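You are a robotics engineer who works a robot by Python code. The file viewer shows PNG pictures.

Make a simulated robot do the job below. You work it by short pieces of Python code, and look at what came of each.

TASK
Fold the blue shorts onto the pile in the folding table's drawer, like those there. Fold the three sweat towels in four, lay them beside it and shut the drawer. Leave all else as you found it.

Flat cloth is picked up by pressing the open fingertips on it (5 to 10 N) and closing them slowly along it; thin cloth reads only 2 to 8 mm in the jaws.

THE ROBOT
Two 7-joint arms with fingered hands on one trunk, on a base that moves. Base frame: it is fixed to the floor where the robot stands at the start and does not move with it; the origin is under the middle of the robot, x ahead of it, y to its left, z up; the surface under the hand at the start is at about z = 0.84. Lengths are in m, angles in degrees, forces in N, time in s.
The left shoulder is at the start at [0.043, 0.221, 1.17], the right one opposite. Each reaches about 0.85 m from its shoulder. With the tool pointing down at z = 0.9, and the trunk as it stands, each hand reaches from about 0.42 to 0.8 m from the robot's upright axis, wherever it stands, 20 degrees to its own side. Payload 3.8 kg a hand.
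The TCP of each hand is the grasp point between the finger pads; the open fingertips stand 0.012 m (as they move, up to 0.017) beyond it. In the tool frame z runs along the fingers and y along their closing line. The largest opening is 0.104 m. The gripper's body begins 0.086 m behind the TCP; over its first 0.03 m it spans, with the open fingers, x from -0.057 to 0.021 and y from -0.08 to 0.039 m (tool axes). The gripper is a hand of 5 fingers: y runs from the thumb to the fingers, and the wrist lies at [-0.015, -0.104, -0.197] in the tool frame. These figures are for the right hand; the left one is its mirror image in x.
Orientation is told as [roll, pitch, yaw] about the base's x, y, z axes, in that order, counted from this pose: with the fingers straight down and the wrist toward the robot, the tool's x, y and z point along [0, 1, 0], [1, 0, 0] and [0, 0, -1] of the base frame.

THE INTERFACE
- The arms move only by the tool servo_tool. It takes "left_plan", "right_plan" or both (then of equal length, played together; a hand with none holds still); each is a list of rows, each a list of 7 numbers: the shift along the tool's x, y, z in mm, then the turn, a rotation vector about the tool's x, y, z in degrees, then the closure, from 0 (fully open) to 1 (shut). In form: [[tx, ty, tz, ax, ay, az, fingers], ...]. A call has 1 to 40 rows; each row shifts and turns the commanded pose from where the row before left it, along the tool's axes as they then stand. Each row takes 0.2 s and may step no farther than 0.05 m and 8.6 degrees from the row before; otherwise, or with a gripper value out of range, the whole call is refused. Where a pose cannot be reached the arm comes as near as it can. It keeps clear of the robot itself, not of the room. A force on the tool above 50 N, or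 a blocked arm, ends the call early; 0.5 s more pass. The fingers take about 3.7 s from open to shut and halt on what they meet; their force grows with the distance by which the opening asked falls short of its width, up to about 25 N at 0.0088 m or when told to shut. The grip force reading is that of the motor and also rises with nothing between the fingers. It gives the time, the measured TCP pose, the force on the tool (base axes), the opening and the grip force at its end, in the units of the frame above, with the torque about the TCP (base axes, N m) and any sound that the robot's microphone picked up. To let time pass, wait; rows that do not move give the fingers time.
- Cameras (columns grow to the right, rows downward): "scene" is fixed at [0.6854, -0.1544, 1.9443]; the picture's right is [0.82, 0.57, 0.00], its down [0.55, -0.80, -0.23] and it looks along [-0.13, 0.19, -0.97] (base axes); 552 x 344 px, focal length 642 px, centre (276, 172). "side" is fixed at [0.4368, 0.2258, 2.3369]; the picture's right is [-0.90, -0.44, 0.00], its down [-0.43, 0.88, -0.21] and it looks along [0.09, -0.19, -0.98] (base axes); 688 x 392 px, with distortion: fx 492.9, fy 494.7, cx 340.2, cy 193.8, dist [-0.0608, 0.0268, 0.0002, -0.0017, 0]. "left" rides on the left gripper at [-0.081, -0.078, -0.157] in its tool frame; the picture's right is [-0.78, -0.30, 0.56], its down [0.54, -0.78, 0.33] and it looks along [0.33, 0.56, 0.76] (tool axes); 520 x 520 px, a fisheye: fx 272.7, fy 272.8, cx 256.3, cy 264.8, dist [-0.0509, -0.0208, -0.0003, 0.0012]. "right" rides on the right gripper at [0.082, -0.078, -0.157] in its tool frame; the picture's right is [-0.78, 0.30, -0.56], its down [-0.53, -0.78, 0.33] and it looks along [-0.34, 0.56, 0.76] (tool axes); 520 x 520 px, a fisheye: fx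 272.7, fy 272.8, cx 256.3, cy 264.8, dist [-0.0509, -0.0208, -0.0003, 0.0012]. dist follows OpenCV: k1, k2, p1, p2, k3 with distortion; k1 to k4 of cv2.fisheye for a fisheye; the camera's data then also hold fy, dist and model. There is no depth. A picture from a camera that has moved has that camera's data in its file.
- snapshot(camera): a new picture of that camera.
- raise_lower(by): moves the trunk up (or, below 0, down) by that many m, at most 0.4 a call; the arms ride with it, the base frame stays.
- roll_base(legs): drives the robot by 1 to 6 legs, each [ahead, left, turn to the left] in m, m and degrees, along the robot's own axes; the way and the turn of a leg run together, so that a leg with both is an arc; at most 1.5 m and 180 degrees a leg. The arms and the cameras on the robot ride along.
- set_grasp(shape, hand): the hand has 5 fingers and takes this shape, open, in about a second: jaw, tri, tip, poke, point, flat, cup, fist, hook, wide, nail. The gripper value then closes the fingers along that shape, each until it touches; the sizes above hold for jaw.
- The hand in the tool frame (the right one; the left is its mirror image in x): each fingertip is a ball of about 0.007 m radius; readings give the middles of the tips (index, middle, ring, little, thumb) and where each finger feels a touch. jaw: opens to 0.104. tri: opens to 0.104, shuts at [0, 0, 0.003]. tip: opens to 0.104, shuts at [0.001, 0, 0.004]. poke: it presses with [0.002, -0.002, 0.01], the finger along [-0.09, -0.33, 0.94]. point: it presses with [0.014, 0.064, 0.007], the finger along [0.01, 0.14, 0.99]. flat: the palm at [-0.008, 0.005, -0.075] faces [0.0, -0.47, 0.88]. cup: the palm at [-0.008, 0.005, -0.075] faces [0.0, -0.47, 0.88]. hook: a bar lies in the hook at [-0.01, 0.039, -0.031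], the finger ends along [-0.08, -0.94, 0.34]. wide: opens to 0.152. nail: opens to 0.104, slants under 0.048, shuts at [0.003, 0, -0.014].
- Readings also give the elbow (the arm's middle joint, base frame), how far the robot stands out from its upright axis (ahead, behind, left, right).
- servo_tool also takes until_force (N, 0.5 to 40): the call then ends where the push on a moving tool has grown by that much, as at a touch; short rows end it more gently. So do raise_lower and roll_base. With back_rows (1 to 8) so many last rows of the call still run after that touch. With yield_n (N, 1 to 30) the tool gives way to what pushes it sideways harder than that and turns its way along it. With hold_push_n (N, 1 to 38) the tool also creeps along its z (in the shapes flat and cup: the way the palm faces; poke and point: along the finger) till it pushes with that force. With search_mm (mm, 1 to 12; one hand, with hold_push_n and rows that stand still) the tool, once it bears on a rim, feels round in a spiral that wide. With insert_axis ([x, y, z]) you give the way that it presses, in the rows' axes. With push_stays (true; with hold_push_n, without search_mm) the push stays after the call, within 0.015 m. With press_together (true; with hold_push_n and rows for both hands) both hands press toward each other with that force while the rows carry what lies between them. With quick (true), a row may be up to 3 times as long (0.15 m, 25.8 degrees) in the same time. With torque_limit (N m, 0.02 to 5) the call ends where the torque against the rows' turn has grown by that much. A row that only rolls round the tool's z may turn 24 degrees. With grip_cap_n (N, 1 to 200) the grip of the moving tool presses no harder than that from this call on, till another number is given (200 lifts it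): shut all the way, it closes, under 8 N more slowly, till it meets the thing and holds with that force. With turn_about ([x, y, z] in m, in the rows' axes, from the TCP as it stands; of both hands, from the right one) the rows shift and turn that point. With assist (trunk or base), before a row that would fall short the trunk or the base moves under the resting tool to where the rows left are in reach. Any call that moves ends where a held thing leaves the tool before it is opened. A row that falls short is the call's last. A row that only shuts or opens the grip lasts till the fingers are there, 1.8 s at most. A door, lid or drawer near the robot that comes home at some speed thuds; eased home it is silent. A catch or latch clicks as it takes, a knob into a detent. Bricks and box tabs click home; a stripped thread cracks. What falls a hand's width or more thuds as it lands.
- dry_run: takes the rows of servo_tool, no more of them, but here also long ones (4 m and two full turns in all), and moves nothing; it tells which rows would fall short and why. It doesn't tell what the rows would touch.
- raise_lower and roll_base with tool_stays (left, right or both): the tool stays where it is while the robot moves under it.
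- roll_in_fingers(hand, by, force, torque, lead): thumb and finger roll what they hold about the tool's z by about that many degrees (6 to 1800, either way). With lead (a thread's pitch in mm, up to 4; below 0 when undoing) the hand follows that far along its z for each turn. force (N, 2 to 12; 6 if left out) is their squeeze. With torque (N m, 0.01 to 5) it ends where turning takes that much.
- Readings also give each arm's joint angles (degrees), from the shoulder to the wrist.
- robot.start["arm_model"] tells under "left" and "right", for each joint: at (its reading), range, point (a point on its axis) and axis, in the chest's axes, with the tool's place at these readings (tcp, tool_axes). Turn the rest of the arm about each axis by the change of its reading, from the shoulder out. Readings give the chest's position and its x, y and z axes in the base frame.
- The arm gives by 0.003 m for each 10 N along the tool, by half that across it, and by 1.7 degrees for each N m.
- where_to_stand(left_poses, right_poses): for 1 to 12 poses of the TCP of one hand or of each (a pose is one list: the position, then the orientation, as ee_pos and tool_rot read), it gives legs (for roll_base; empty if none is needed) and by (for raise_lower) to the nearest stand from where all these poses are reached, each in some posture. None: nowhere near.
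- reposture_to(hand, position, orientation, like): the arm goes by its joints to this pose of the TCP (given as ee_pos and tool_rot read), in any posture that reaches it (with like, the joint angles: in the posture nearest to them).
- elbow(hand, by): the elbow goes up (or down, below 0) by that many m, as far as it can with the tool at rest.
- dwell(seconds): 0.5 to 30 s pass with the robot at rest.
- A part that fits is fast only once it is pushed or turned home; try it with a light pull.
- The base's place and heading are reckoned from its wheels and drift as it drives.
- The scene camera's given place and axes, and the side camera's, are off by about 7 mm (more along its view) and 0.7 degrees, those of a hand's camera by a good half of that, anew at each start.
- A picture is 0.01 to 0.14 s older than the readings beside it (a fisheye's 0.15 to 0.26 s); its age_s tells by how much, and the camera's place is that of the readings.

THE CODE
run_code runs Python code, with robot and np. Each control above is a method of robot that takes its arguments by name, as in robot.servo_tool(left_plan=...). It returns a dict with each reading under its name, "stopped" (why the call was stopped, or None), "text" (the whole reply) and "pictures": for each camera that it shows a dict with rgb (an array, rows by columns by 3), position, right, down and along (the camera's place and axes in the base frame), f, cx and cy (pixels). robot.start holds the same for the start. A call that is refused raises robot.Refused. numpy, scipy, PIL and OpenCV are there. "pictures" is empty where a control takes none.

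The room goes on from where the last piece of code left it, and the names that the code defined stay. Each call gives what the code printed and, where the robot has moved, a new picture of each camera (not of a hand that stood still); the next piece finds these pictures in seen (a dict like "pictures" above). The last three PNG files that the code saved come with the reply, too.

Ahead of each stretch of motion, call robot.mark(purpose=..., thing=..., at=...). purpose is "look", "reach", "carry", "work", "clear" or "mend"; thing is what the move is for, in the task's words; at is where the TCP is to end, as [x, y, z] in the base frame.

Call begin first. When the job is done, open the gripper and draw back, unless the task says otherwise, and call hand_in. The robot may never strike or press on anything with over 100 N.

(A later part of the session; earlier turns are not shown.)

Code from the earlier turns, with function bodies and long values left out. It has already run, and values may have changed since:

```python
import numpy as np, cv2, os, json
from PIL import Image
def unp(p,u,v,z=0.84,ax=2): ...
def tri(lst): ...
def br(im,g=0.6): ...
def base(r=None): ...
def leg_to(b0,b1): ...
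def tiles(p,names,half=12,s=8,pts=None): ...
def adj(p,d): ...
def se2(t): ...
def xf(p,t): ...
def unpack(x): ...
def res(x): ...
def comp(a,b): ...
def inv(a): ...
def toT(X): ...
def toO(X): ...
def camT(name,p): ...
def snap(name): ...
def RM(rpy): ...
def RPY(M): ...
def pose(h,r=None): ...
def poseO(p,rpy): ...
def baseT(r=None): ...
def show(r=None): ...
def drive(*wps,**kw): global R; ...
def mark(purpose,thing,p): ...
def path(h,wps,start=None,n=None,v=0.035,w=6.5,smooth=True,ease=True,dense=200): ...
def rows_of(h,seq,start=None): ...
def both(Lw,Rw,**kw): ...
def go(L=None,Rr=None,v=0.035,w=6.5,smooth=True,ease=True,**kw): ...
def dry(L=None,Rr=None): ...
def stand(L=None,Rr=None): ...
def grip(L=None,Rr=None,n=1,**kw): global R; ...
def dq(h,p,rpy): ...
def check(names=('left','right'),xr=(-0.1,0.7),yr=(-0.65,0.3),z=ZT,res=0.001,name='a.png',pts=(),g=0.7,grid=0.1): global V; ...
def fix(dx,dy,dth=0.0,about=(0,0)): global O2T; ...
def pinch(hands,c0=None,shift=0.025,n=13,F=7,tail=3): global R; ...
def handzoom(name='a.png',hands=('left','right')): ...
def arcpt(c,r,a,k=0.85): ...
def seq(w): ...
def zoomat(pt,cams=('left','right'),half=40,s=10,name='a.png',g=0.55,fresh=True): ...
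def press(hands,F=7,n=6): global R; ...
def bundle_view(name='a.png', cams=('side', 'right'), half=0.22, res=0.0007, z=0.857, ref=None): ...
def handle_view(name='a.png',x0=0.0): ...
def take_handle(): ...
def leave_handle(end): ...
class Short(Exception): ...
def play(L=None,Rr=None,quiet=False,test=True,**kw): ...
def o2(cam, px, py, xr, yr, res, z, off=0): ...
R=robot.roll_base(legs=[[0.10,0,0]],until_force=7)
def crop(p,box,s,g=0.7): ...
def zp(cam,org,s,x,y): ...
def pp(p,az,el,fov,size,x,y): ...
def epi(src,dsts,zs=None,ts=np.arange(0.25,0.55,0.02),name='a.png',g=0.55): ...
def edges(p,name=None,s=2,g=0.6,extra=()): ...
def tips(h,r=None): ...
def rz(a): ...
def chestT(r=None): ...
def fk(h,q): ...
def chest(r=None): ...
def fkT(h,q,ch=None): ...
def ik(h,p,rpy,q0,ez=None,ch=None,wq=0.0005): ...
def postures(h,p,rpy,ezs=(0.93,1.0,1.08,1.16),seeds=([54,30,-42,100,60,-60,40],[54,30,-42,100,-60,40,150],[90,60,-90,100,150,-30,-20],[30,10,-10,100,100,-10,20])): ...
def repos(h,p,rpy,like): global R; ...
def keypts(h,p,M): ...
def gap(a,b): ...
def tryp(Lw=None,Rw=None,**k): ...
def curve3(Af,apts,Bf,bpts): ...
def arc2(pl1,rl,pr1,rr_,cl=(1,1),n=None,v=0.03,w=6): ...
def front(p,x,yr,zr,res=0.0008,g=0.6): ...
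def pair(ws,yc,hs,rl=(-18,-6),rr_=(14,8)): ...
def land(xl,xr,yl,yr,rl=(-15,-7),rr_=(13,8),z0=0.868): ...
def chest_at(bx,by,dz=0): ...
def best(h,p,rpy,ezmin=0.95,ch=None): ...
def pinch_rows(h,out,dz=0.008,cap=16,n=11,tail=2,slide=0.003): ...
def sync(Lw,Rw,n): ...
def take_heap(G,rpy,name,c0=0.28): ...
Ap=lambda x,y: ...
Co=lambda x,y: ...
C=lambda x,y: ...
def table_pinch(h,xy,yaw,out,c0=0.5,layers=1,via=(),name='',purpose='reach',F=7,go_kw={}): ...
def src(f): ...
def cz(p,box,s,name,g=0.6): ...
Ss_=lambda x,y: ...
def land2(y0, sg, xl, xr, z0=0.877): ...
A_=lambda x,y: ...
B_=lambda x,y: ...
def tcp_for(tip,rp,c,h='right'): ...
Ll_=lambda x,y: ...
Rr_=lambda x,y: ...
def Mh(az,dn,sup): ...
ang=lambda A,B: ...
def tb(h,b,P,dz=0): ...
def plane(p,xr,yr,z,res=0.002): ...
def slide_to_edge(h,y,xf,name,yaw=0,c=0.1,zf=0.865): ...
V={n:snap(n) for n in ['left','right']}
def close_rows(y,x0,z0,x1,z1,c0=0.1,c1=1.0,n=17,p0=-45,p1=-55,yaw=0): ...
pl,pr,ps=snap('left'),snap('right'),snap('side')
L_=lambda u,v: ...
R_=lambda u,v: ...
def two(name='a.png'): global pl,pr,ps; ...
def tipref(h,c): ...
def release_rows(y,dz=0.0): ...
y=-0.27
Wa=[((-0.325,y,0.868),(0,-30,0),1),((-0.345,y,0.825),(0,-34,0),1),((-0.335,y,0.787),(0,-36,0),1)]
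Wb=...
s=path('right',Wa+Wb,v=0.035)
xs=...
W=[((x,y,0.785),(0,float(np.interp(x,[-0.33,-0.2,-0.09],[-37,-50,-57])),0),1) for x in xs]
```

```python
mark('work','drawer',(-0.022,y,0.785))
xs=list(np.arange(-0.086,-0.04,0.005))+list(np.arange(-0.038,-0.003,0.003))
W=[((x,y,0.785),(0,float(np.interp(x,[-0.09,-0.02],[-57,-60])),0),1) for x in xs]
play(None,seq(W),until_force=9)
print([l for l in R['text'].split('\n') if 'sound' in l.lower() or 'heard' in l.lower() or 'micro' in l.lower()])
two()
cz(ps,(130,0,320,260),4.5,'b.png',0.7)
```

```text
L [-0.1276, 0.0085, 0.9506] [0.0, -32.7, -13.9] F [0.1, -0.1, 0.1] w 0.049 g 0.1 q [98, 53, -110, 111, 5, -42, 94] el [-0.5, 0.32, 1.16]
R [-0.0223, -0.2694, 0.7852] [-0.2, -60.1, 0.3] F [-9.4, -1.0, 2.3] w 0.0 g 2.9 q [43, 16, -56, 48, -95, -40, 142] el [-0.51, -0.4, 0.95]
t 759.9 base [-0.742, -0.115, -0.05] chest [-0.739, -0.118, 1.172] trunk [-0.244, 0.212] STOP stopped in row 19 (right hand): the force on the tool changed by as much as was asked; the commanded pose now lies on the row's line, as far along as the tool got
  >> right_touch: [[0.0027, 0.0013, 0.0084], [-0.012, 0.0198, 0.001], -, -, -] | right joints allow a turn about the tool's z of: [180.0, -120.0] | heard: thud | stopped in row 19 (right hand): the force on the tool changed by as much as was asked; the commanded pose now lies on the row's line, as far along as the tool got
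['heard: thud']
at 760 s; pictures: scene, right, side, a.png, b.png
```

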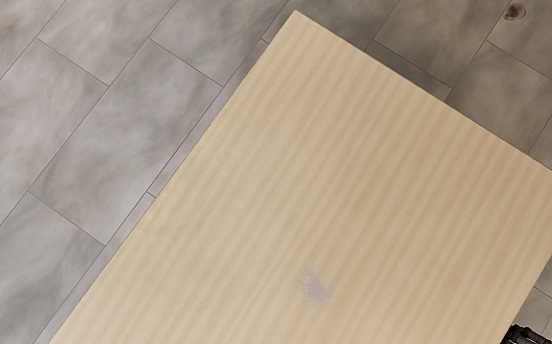

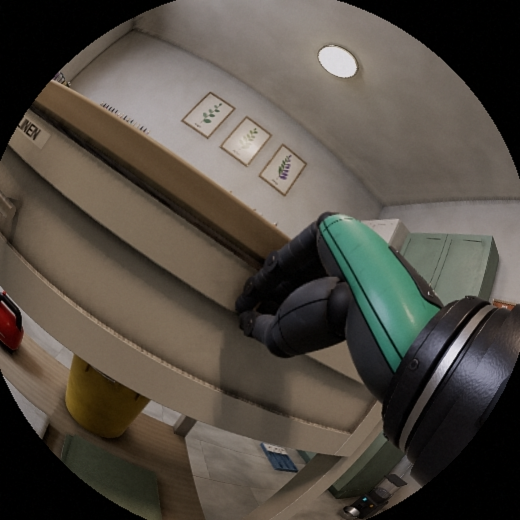

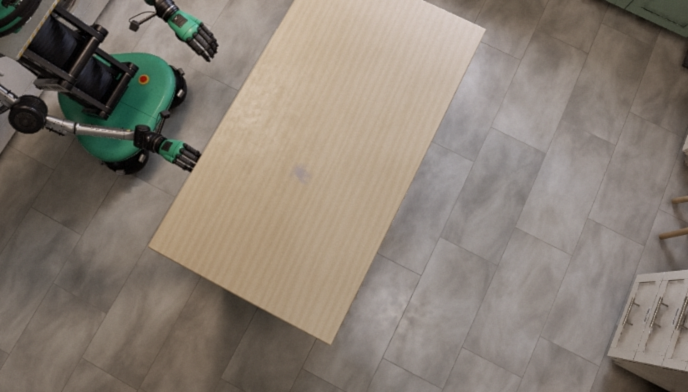

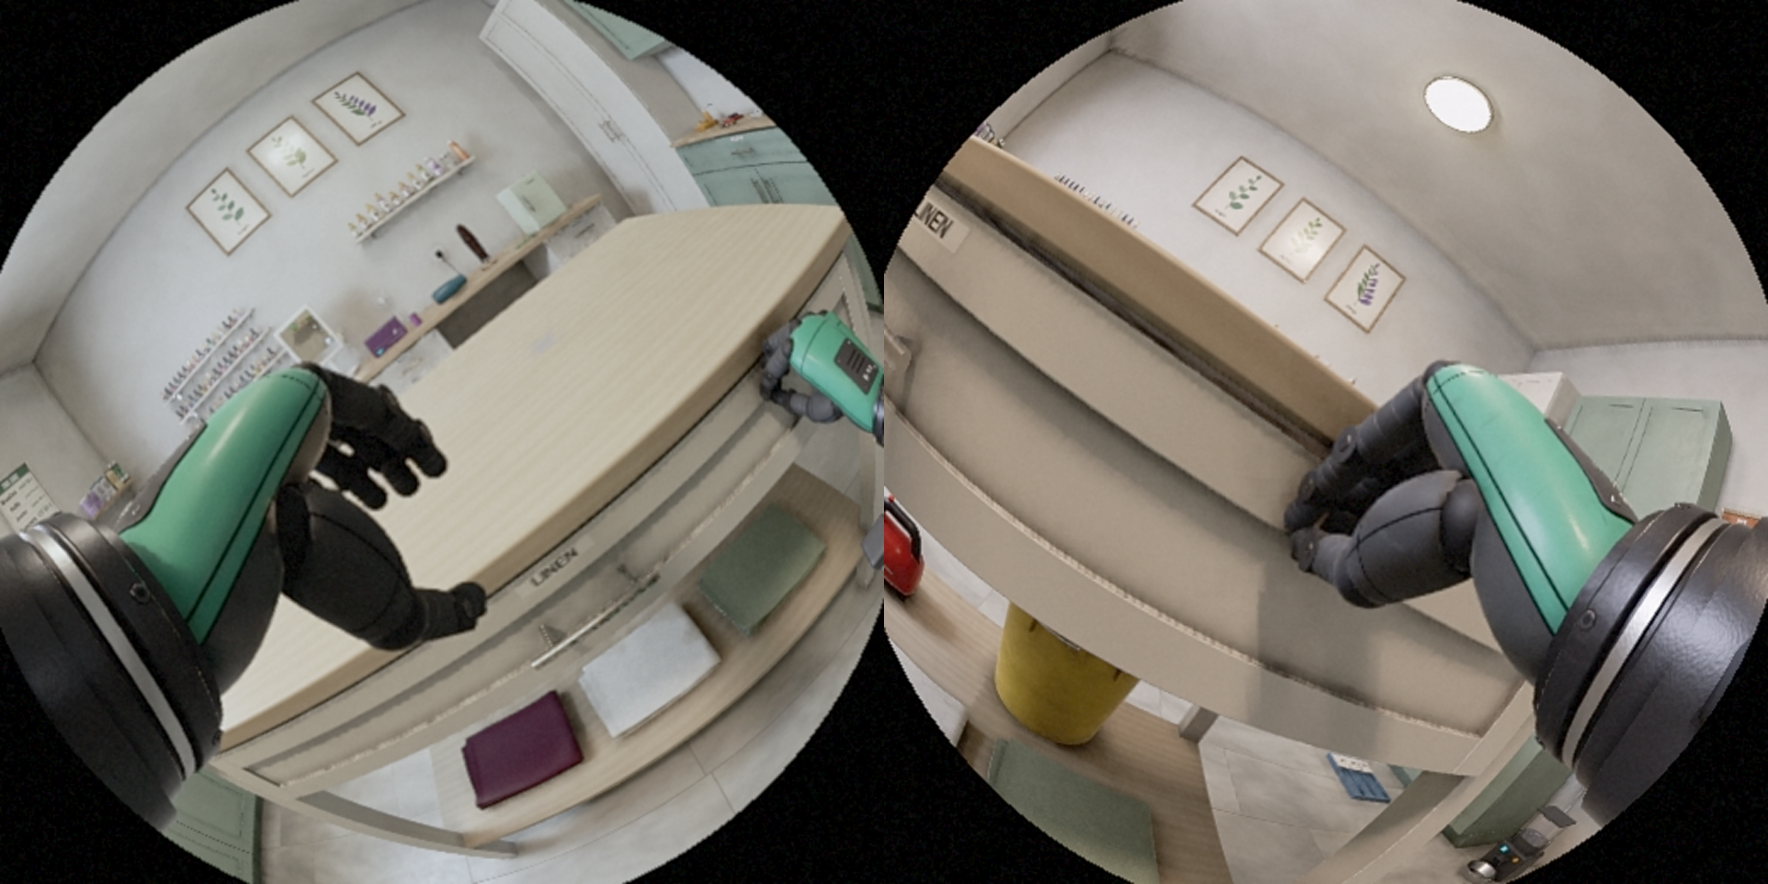

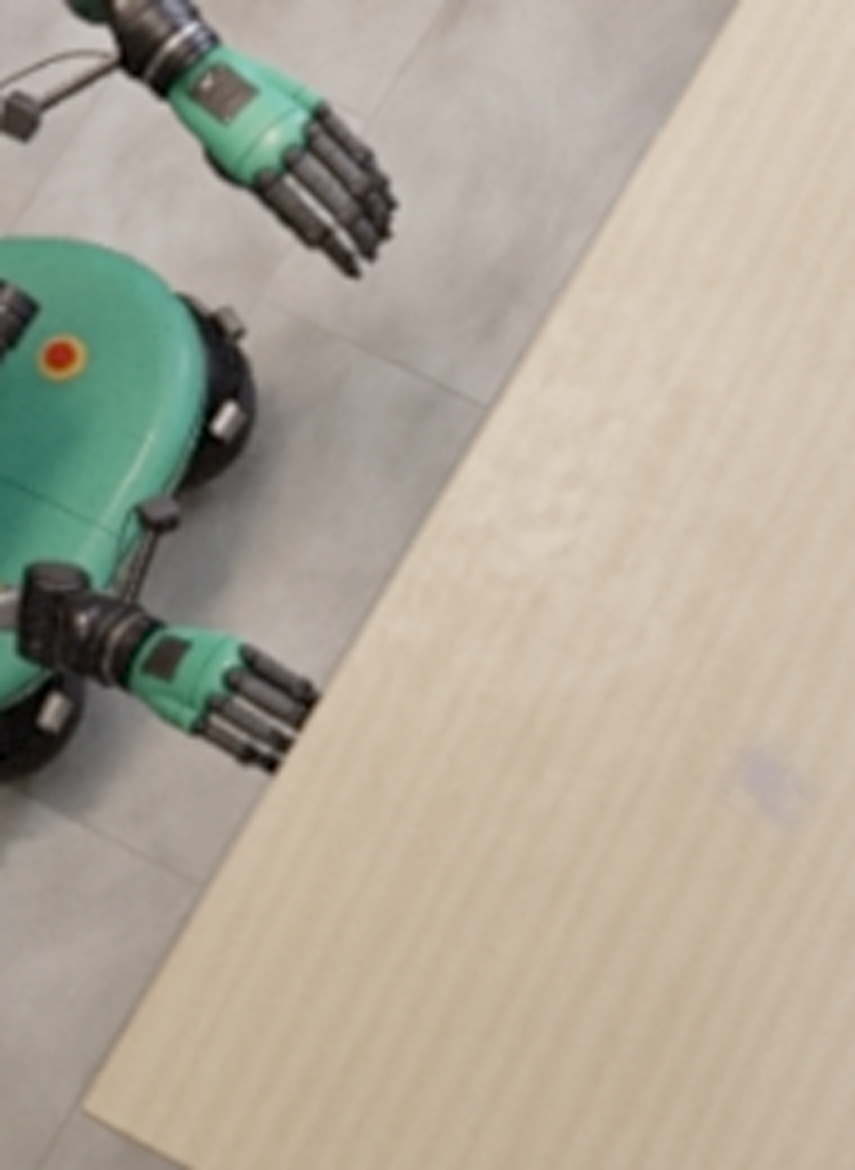

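```python
mark('clear','drawer',(-0.22,-0.27,0.90))
Rw=[((-0.07,y,0.79),(0,-57,0),0.9),((-0.15,y,0.84),(0,-46,0),0.45),((-0.21,y,0.90),(0,-36,0),0.0)]
Lw=[((-0.14,0.012,0.95),(0,-33,-13),0.45),((-0.18,0.025,0.945),(0,-34,-10),0.2),((-0.21,0.035,0.94),(0,-35,-8),0.0)]
a,b=sync(Lw,Rw,16); play(a+a[-1:]*3,b+b[-1:]*3)
two()
Image.fromarray(np.hstack([edges(pl,s=1.7,extra=[(-0.031-0.012,yy,0.74) for yy in (-0.06,0,0.06)]),edges(pr,s=1.7,extra=[(-0.031-0.012,yy,0.74) for yy in (-0.06,0,0.06)])])).save('b.png')
```

```text
L [-0.2093, 0.0349, 0.9396] [-0.2, -34.8, -8.1] F [0.0, -0.2, -0.1] w 0.0961 g 0.1 q [94, 64, -111, 129, -6, -56, 99] el [-0.55, 0.35, 1.15]
R [-0.2078, -0.2702, 0.8999] [-0.1, -36.4, 0.0] F [-1.5, -0.2, 1.0] w 0.095 g 0.1 q [22, 46, -42, 125, -20, -59, 67] el [-0.62, -0.53, 0.96]
t 763.8 base [-0.742, -0.115, -0.05] chest [-0.739, -0.118, 1.172] trunk [-0.244, 0.212] STOP None
  >> left_mean force: [0.03, 0.21, -0.02] | right_mean force: [1.66, 0.15, 0.97] | left joints allow a turn about the tool's z of: [60.0, -100.0] | right joints allow a turn about the tool's z of: [120.0, -290.0]
at 764 s; pictures: scene, right, left, side, a.png, b.png
```

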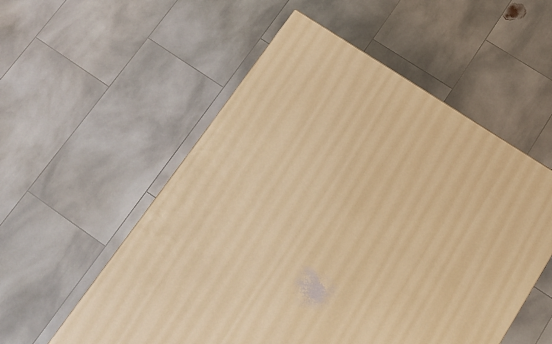

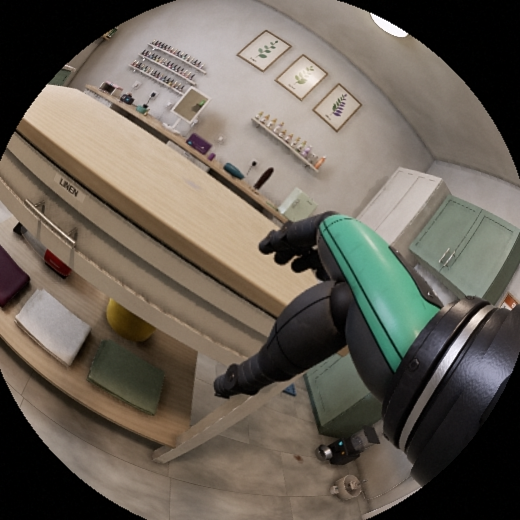

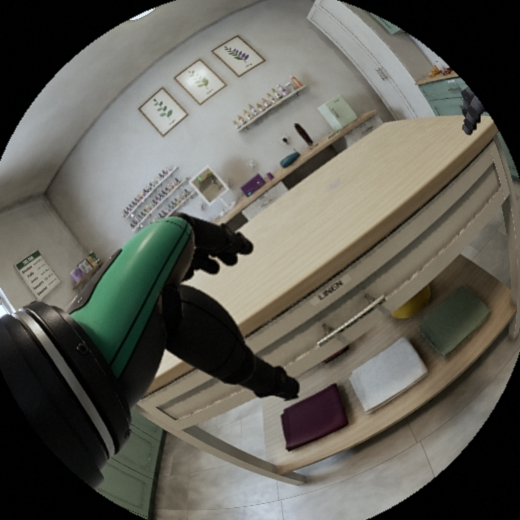

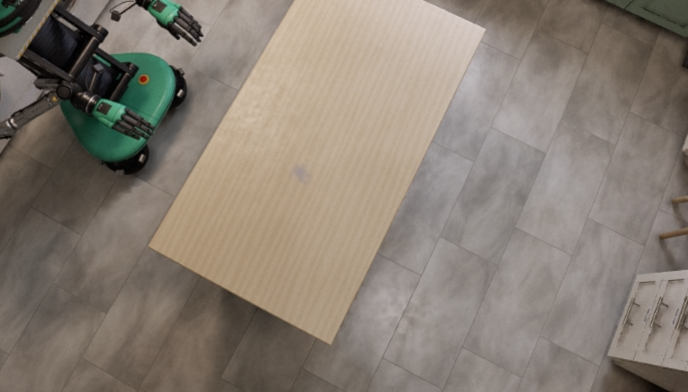

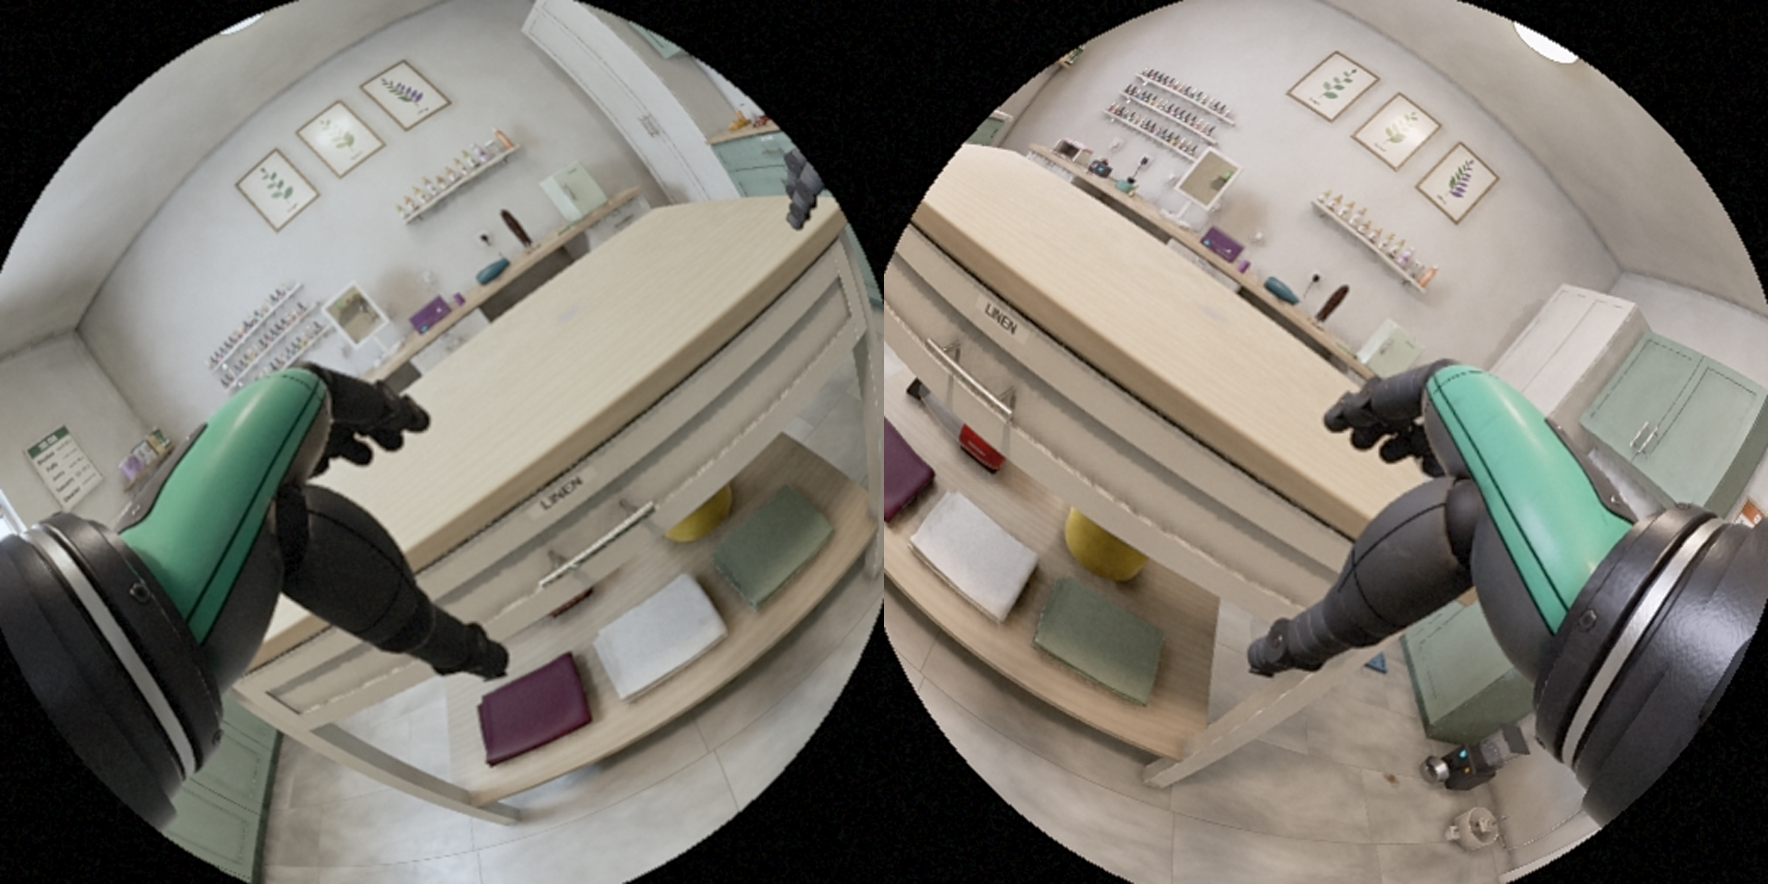

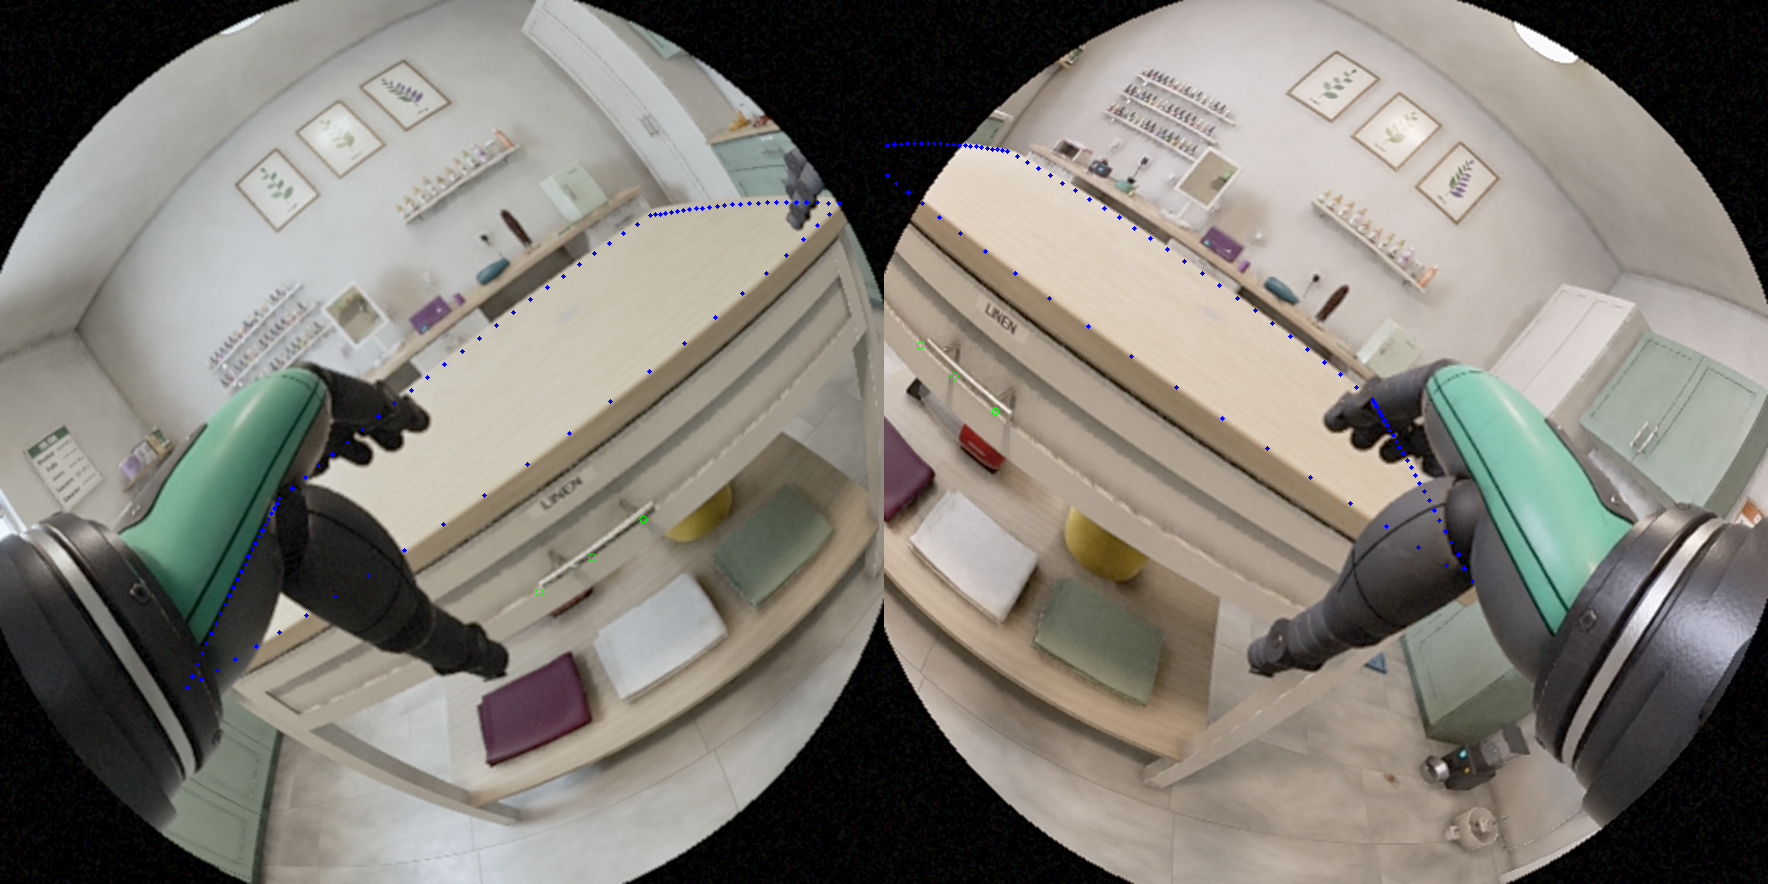

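```python
s0=robot.start['pictures']
Image.fromarray(np.vstack([np.hstack([s0['side']['rgb'],snap('side')['rgb']]),np.hstack([cv2.resize(s0['scene']['rgb'],(688,428)),cv2.resize(snap('scene')['rgb'],(688,428))])])).save('a.png')
a=cv2.resize(br(pl['rgb'][370:500,120:260],0.6),None,fx=6,fy=6,interpolation=cv2.INTER_CUBIC)
b=cv2.resize(br(pr['rgb'][385:515,270:410],0.6),None,fx=6,fy=6,interpolation=cv2.INTER_CUBIC)
Image.fromarray(np.hstack([a,b])).save('b.png')
for n,a_,b_ in [('handle end +y',(541,586),(929,342)),('handle end -y',(652,508),(1011,416))]:
    X,e=tri([(pl,a_[0]/1.7,a_[1]/1.7),(pr,(b_[0]-884)/1.7,b_[1]/1.7)]); print(n,X.round(3),np.round(e,1))
```

```text
handle end +y [-0.034  0.055  0.74 ] [1.6 1.6]
handle end -y [-0.034 -0.074  0.738] [0.9 1. ]
at 766 s; pictures: a.png, b.png
```

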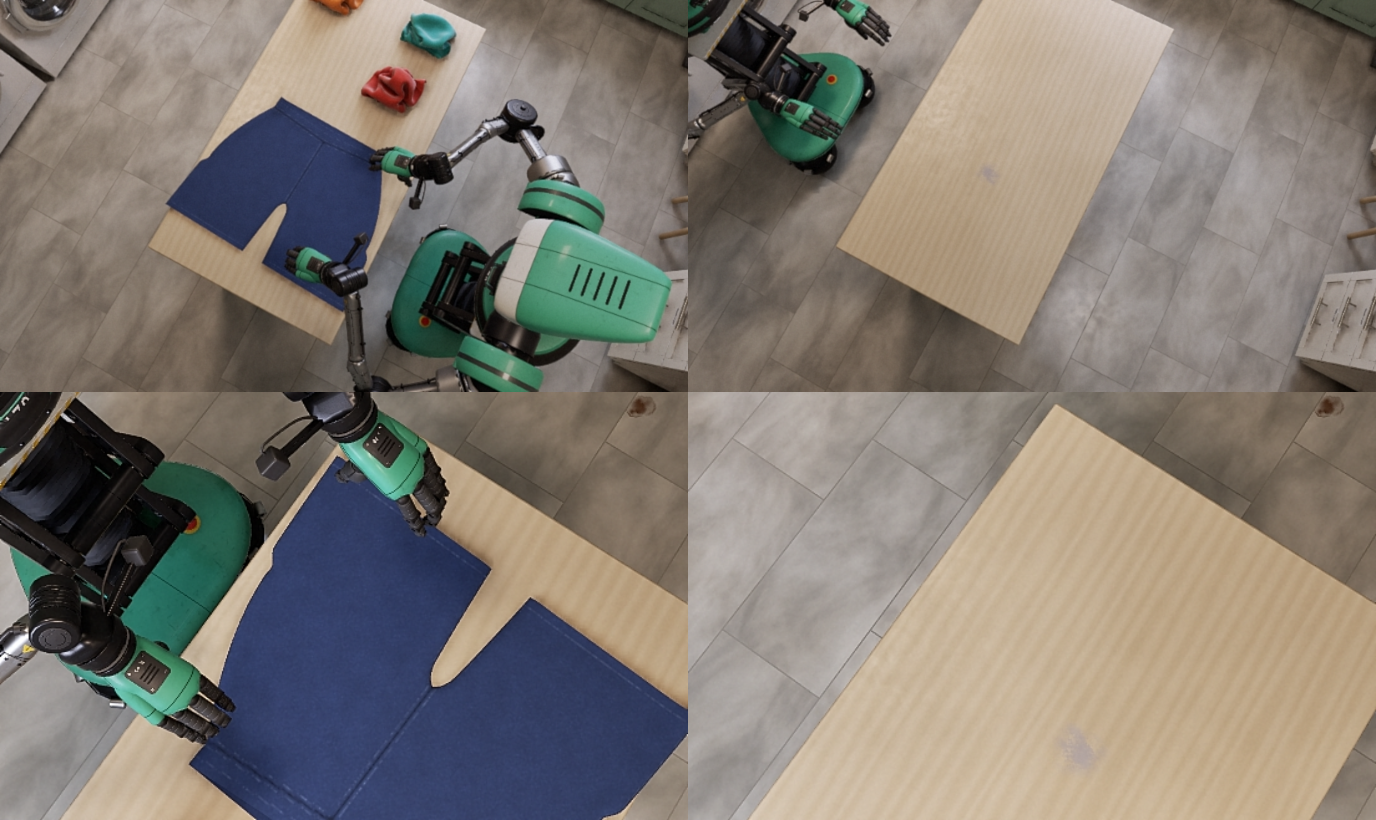

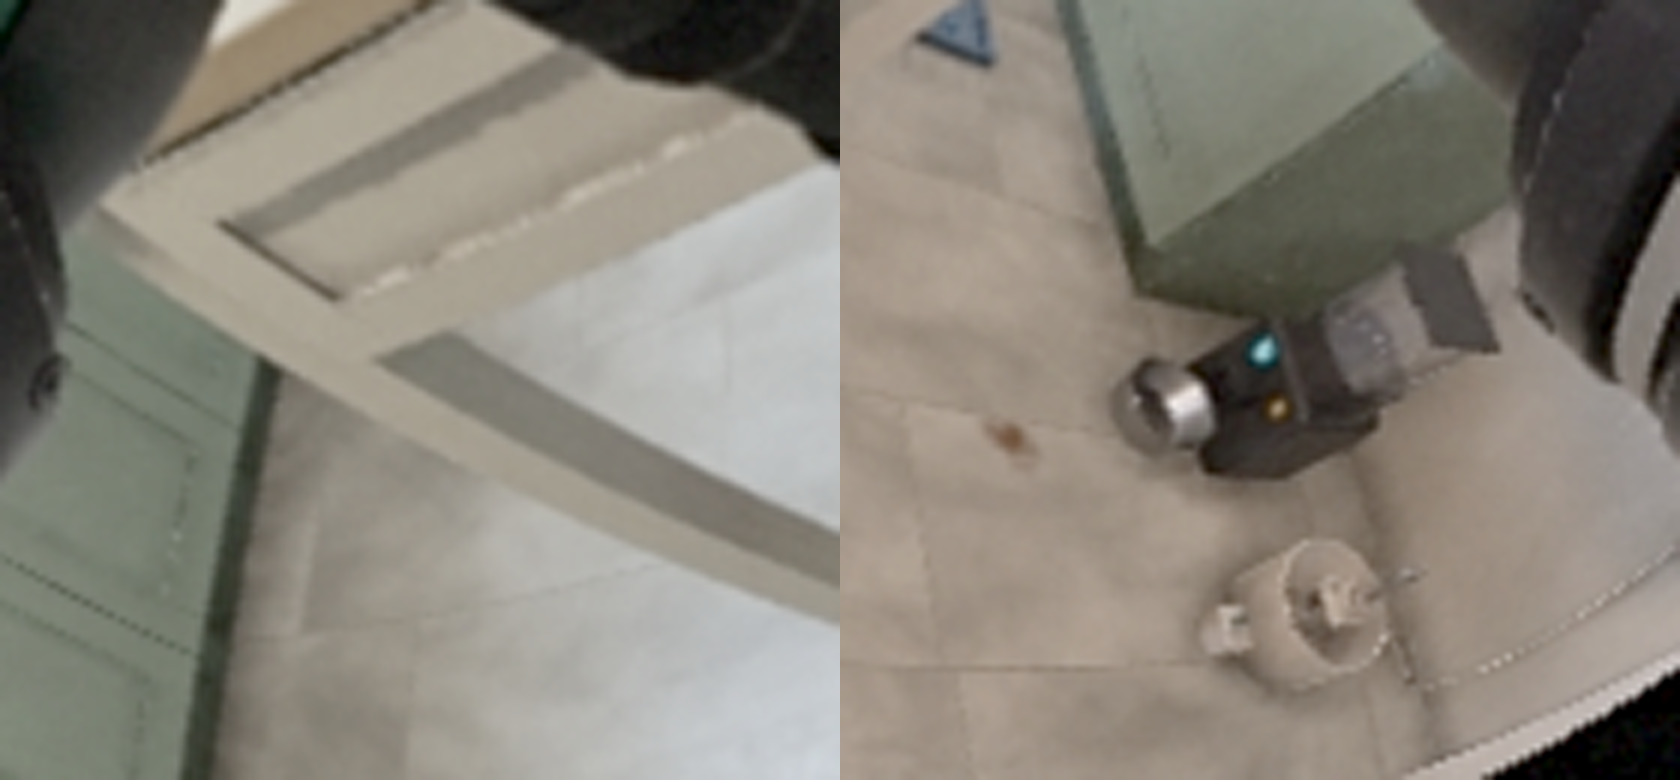

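Request:
hand_in()

```text
Handed in.
```

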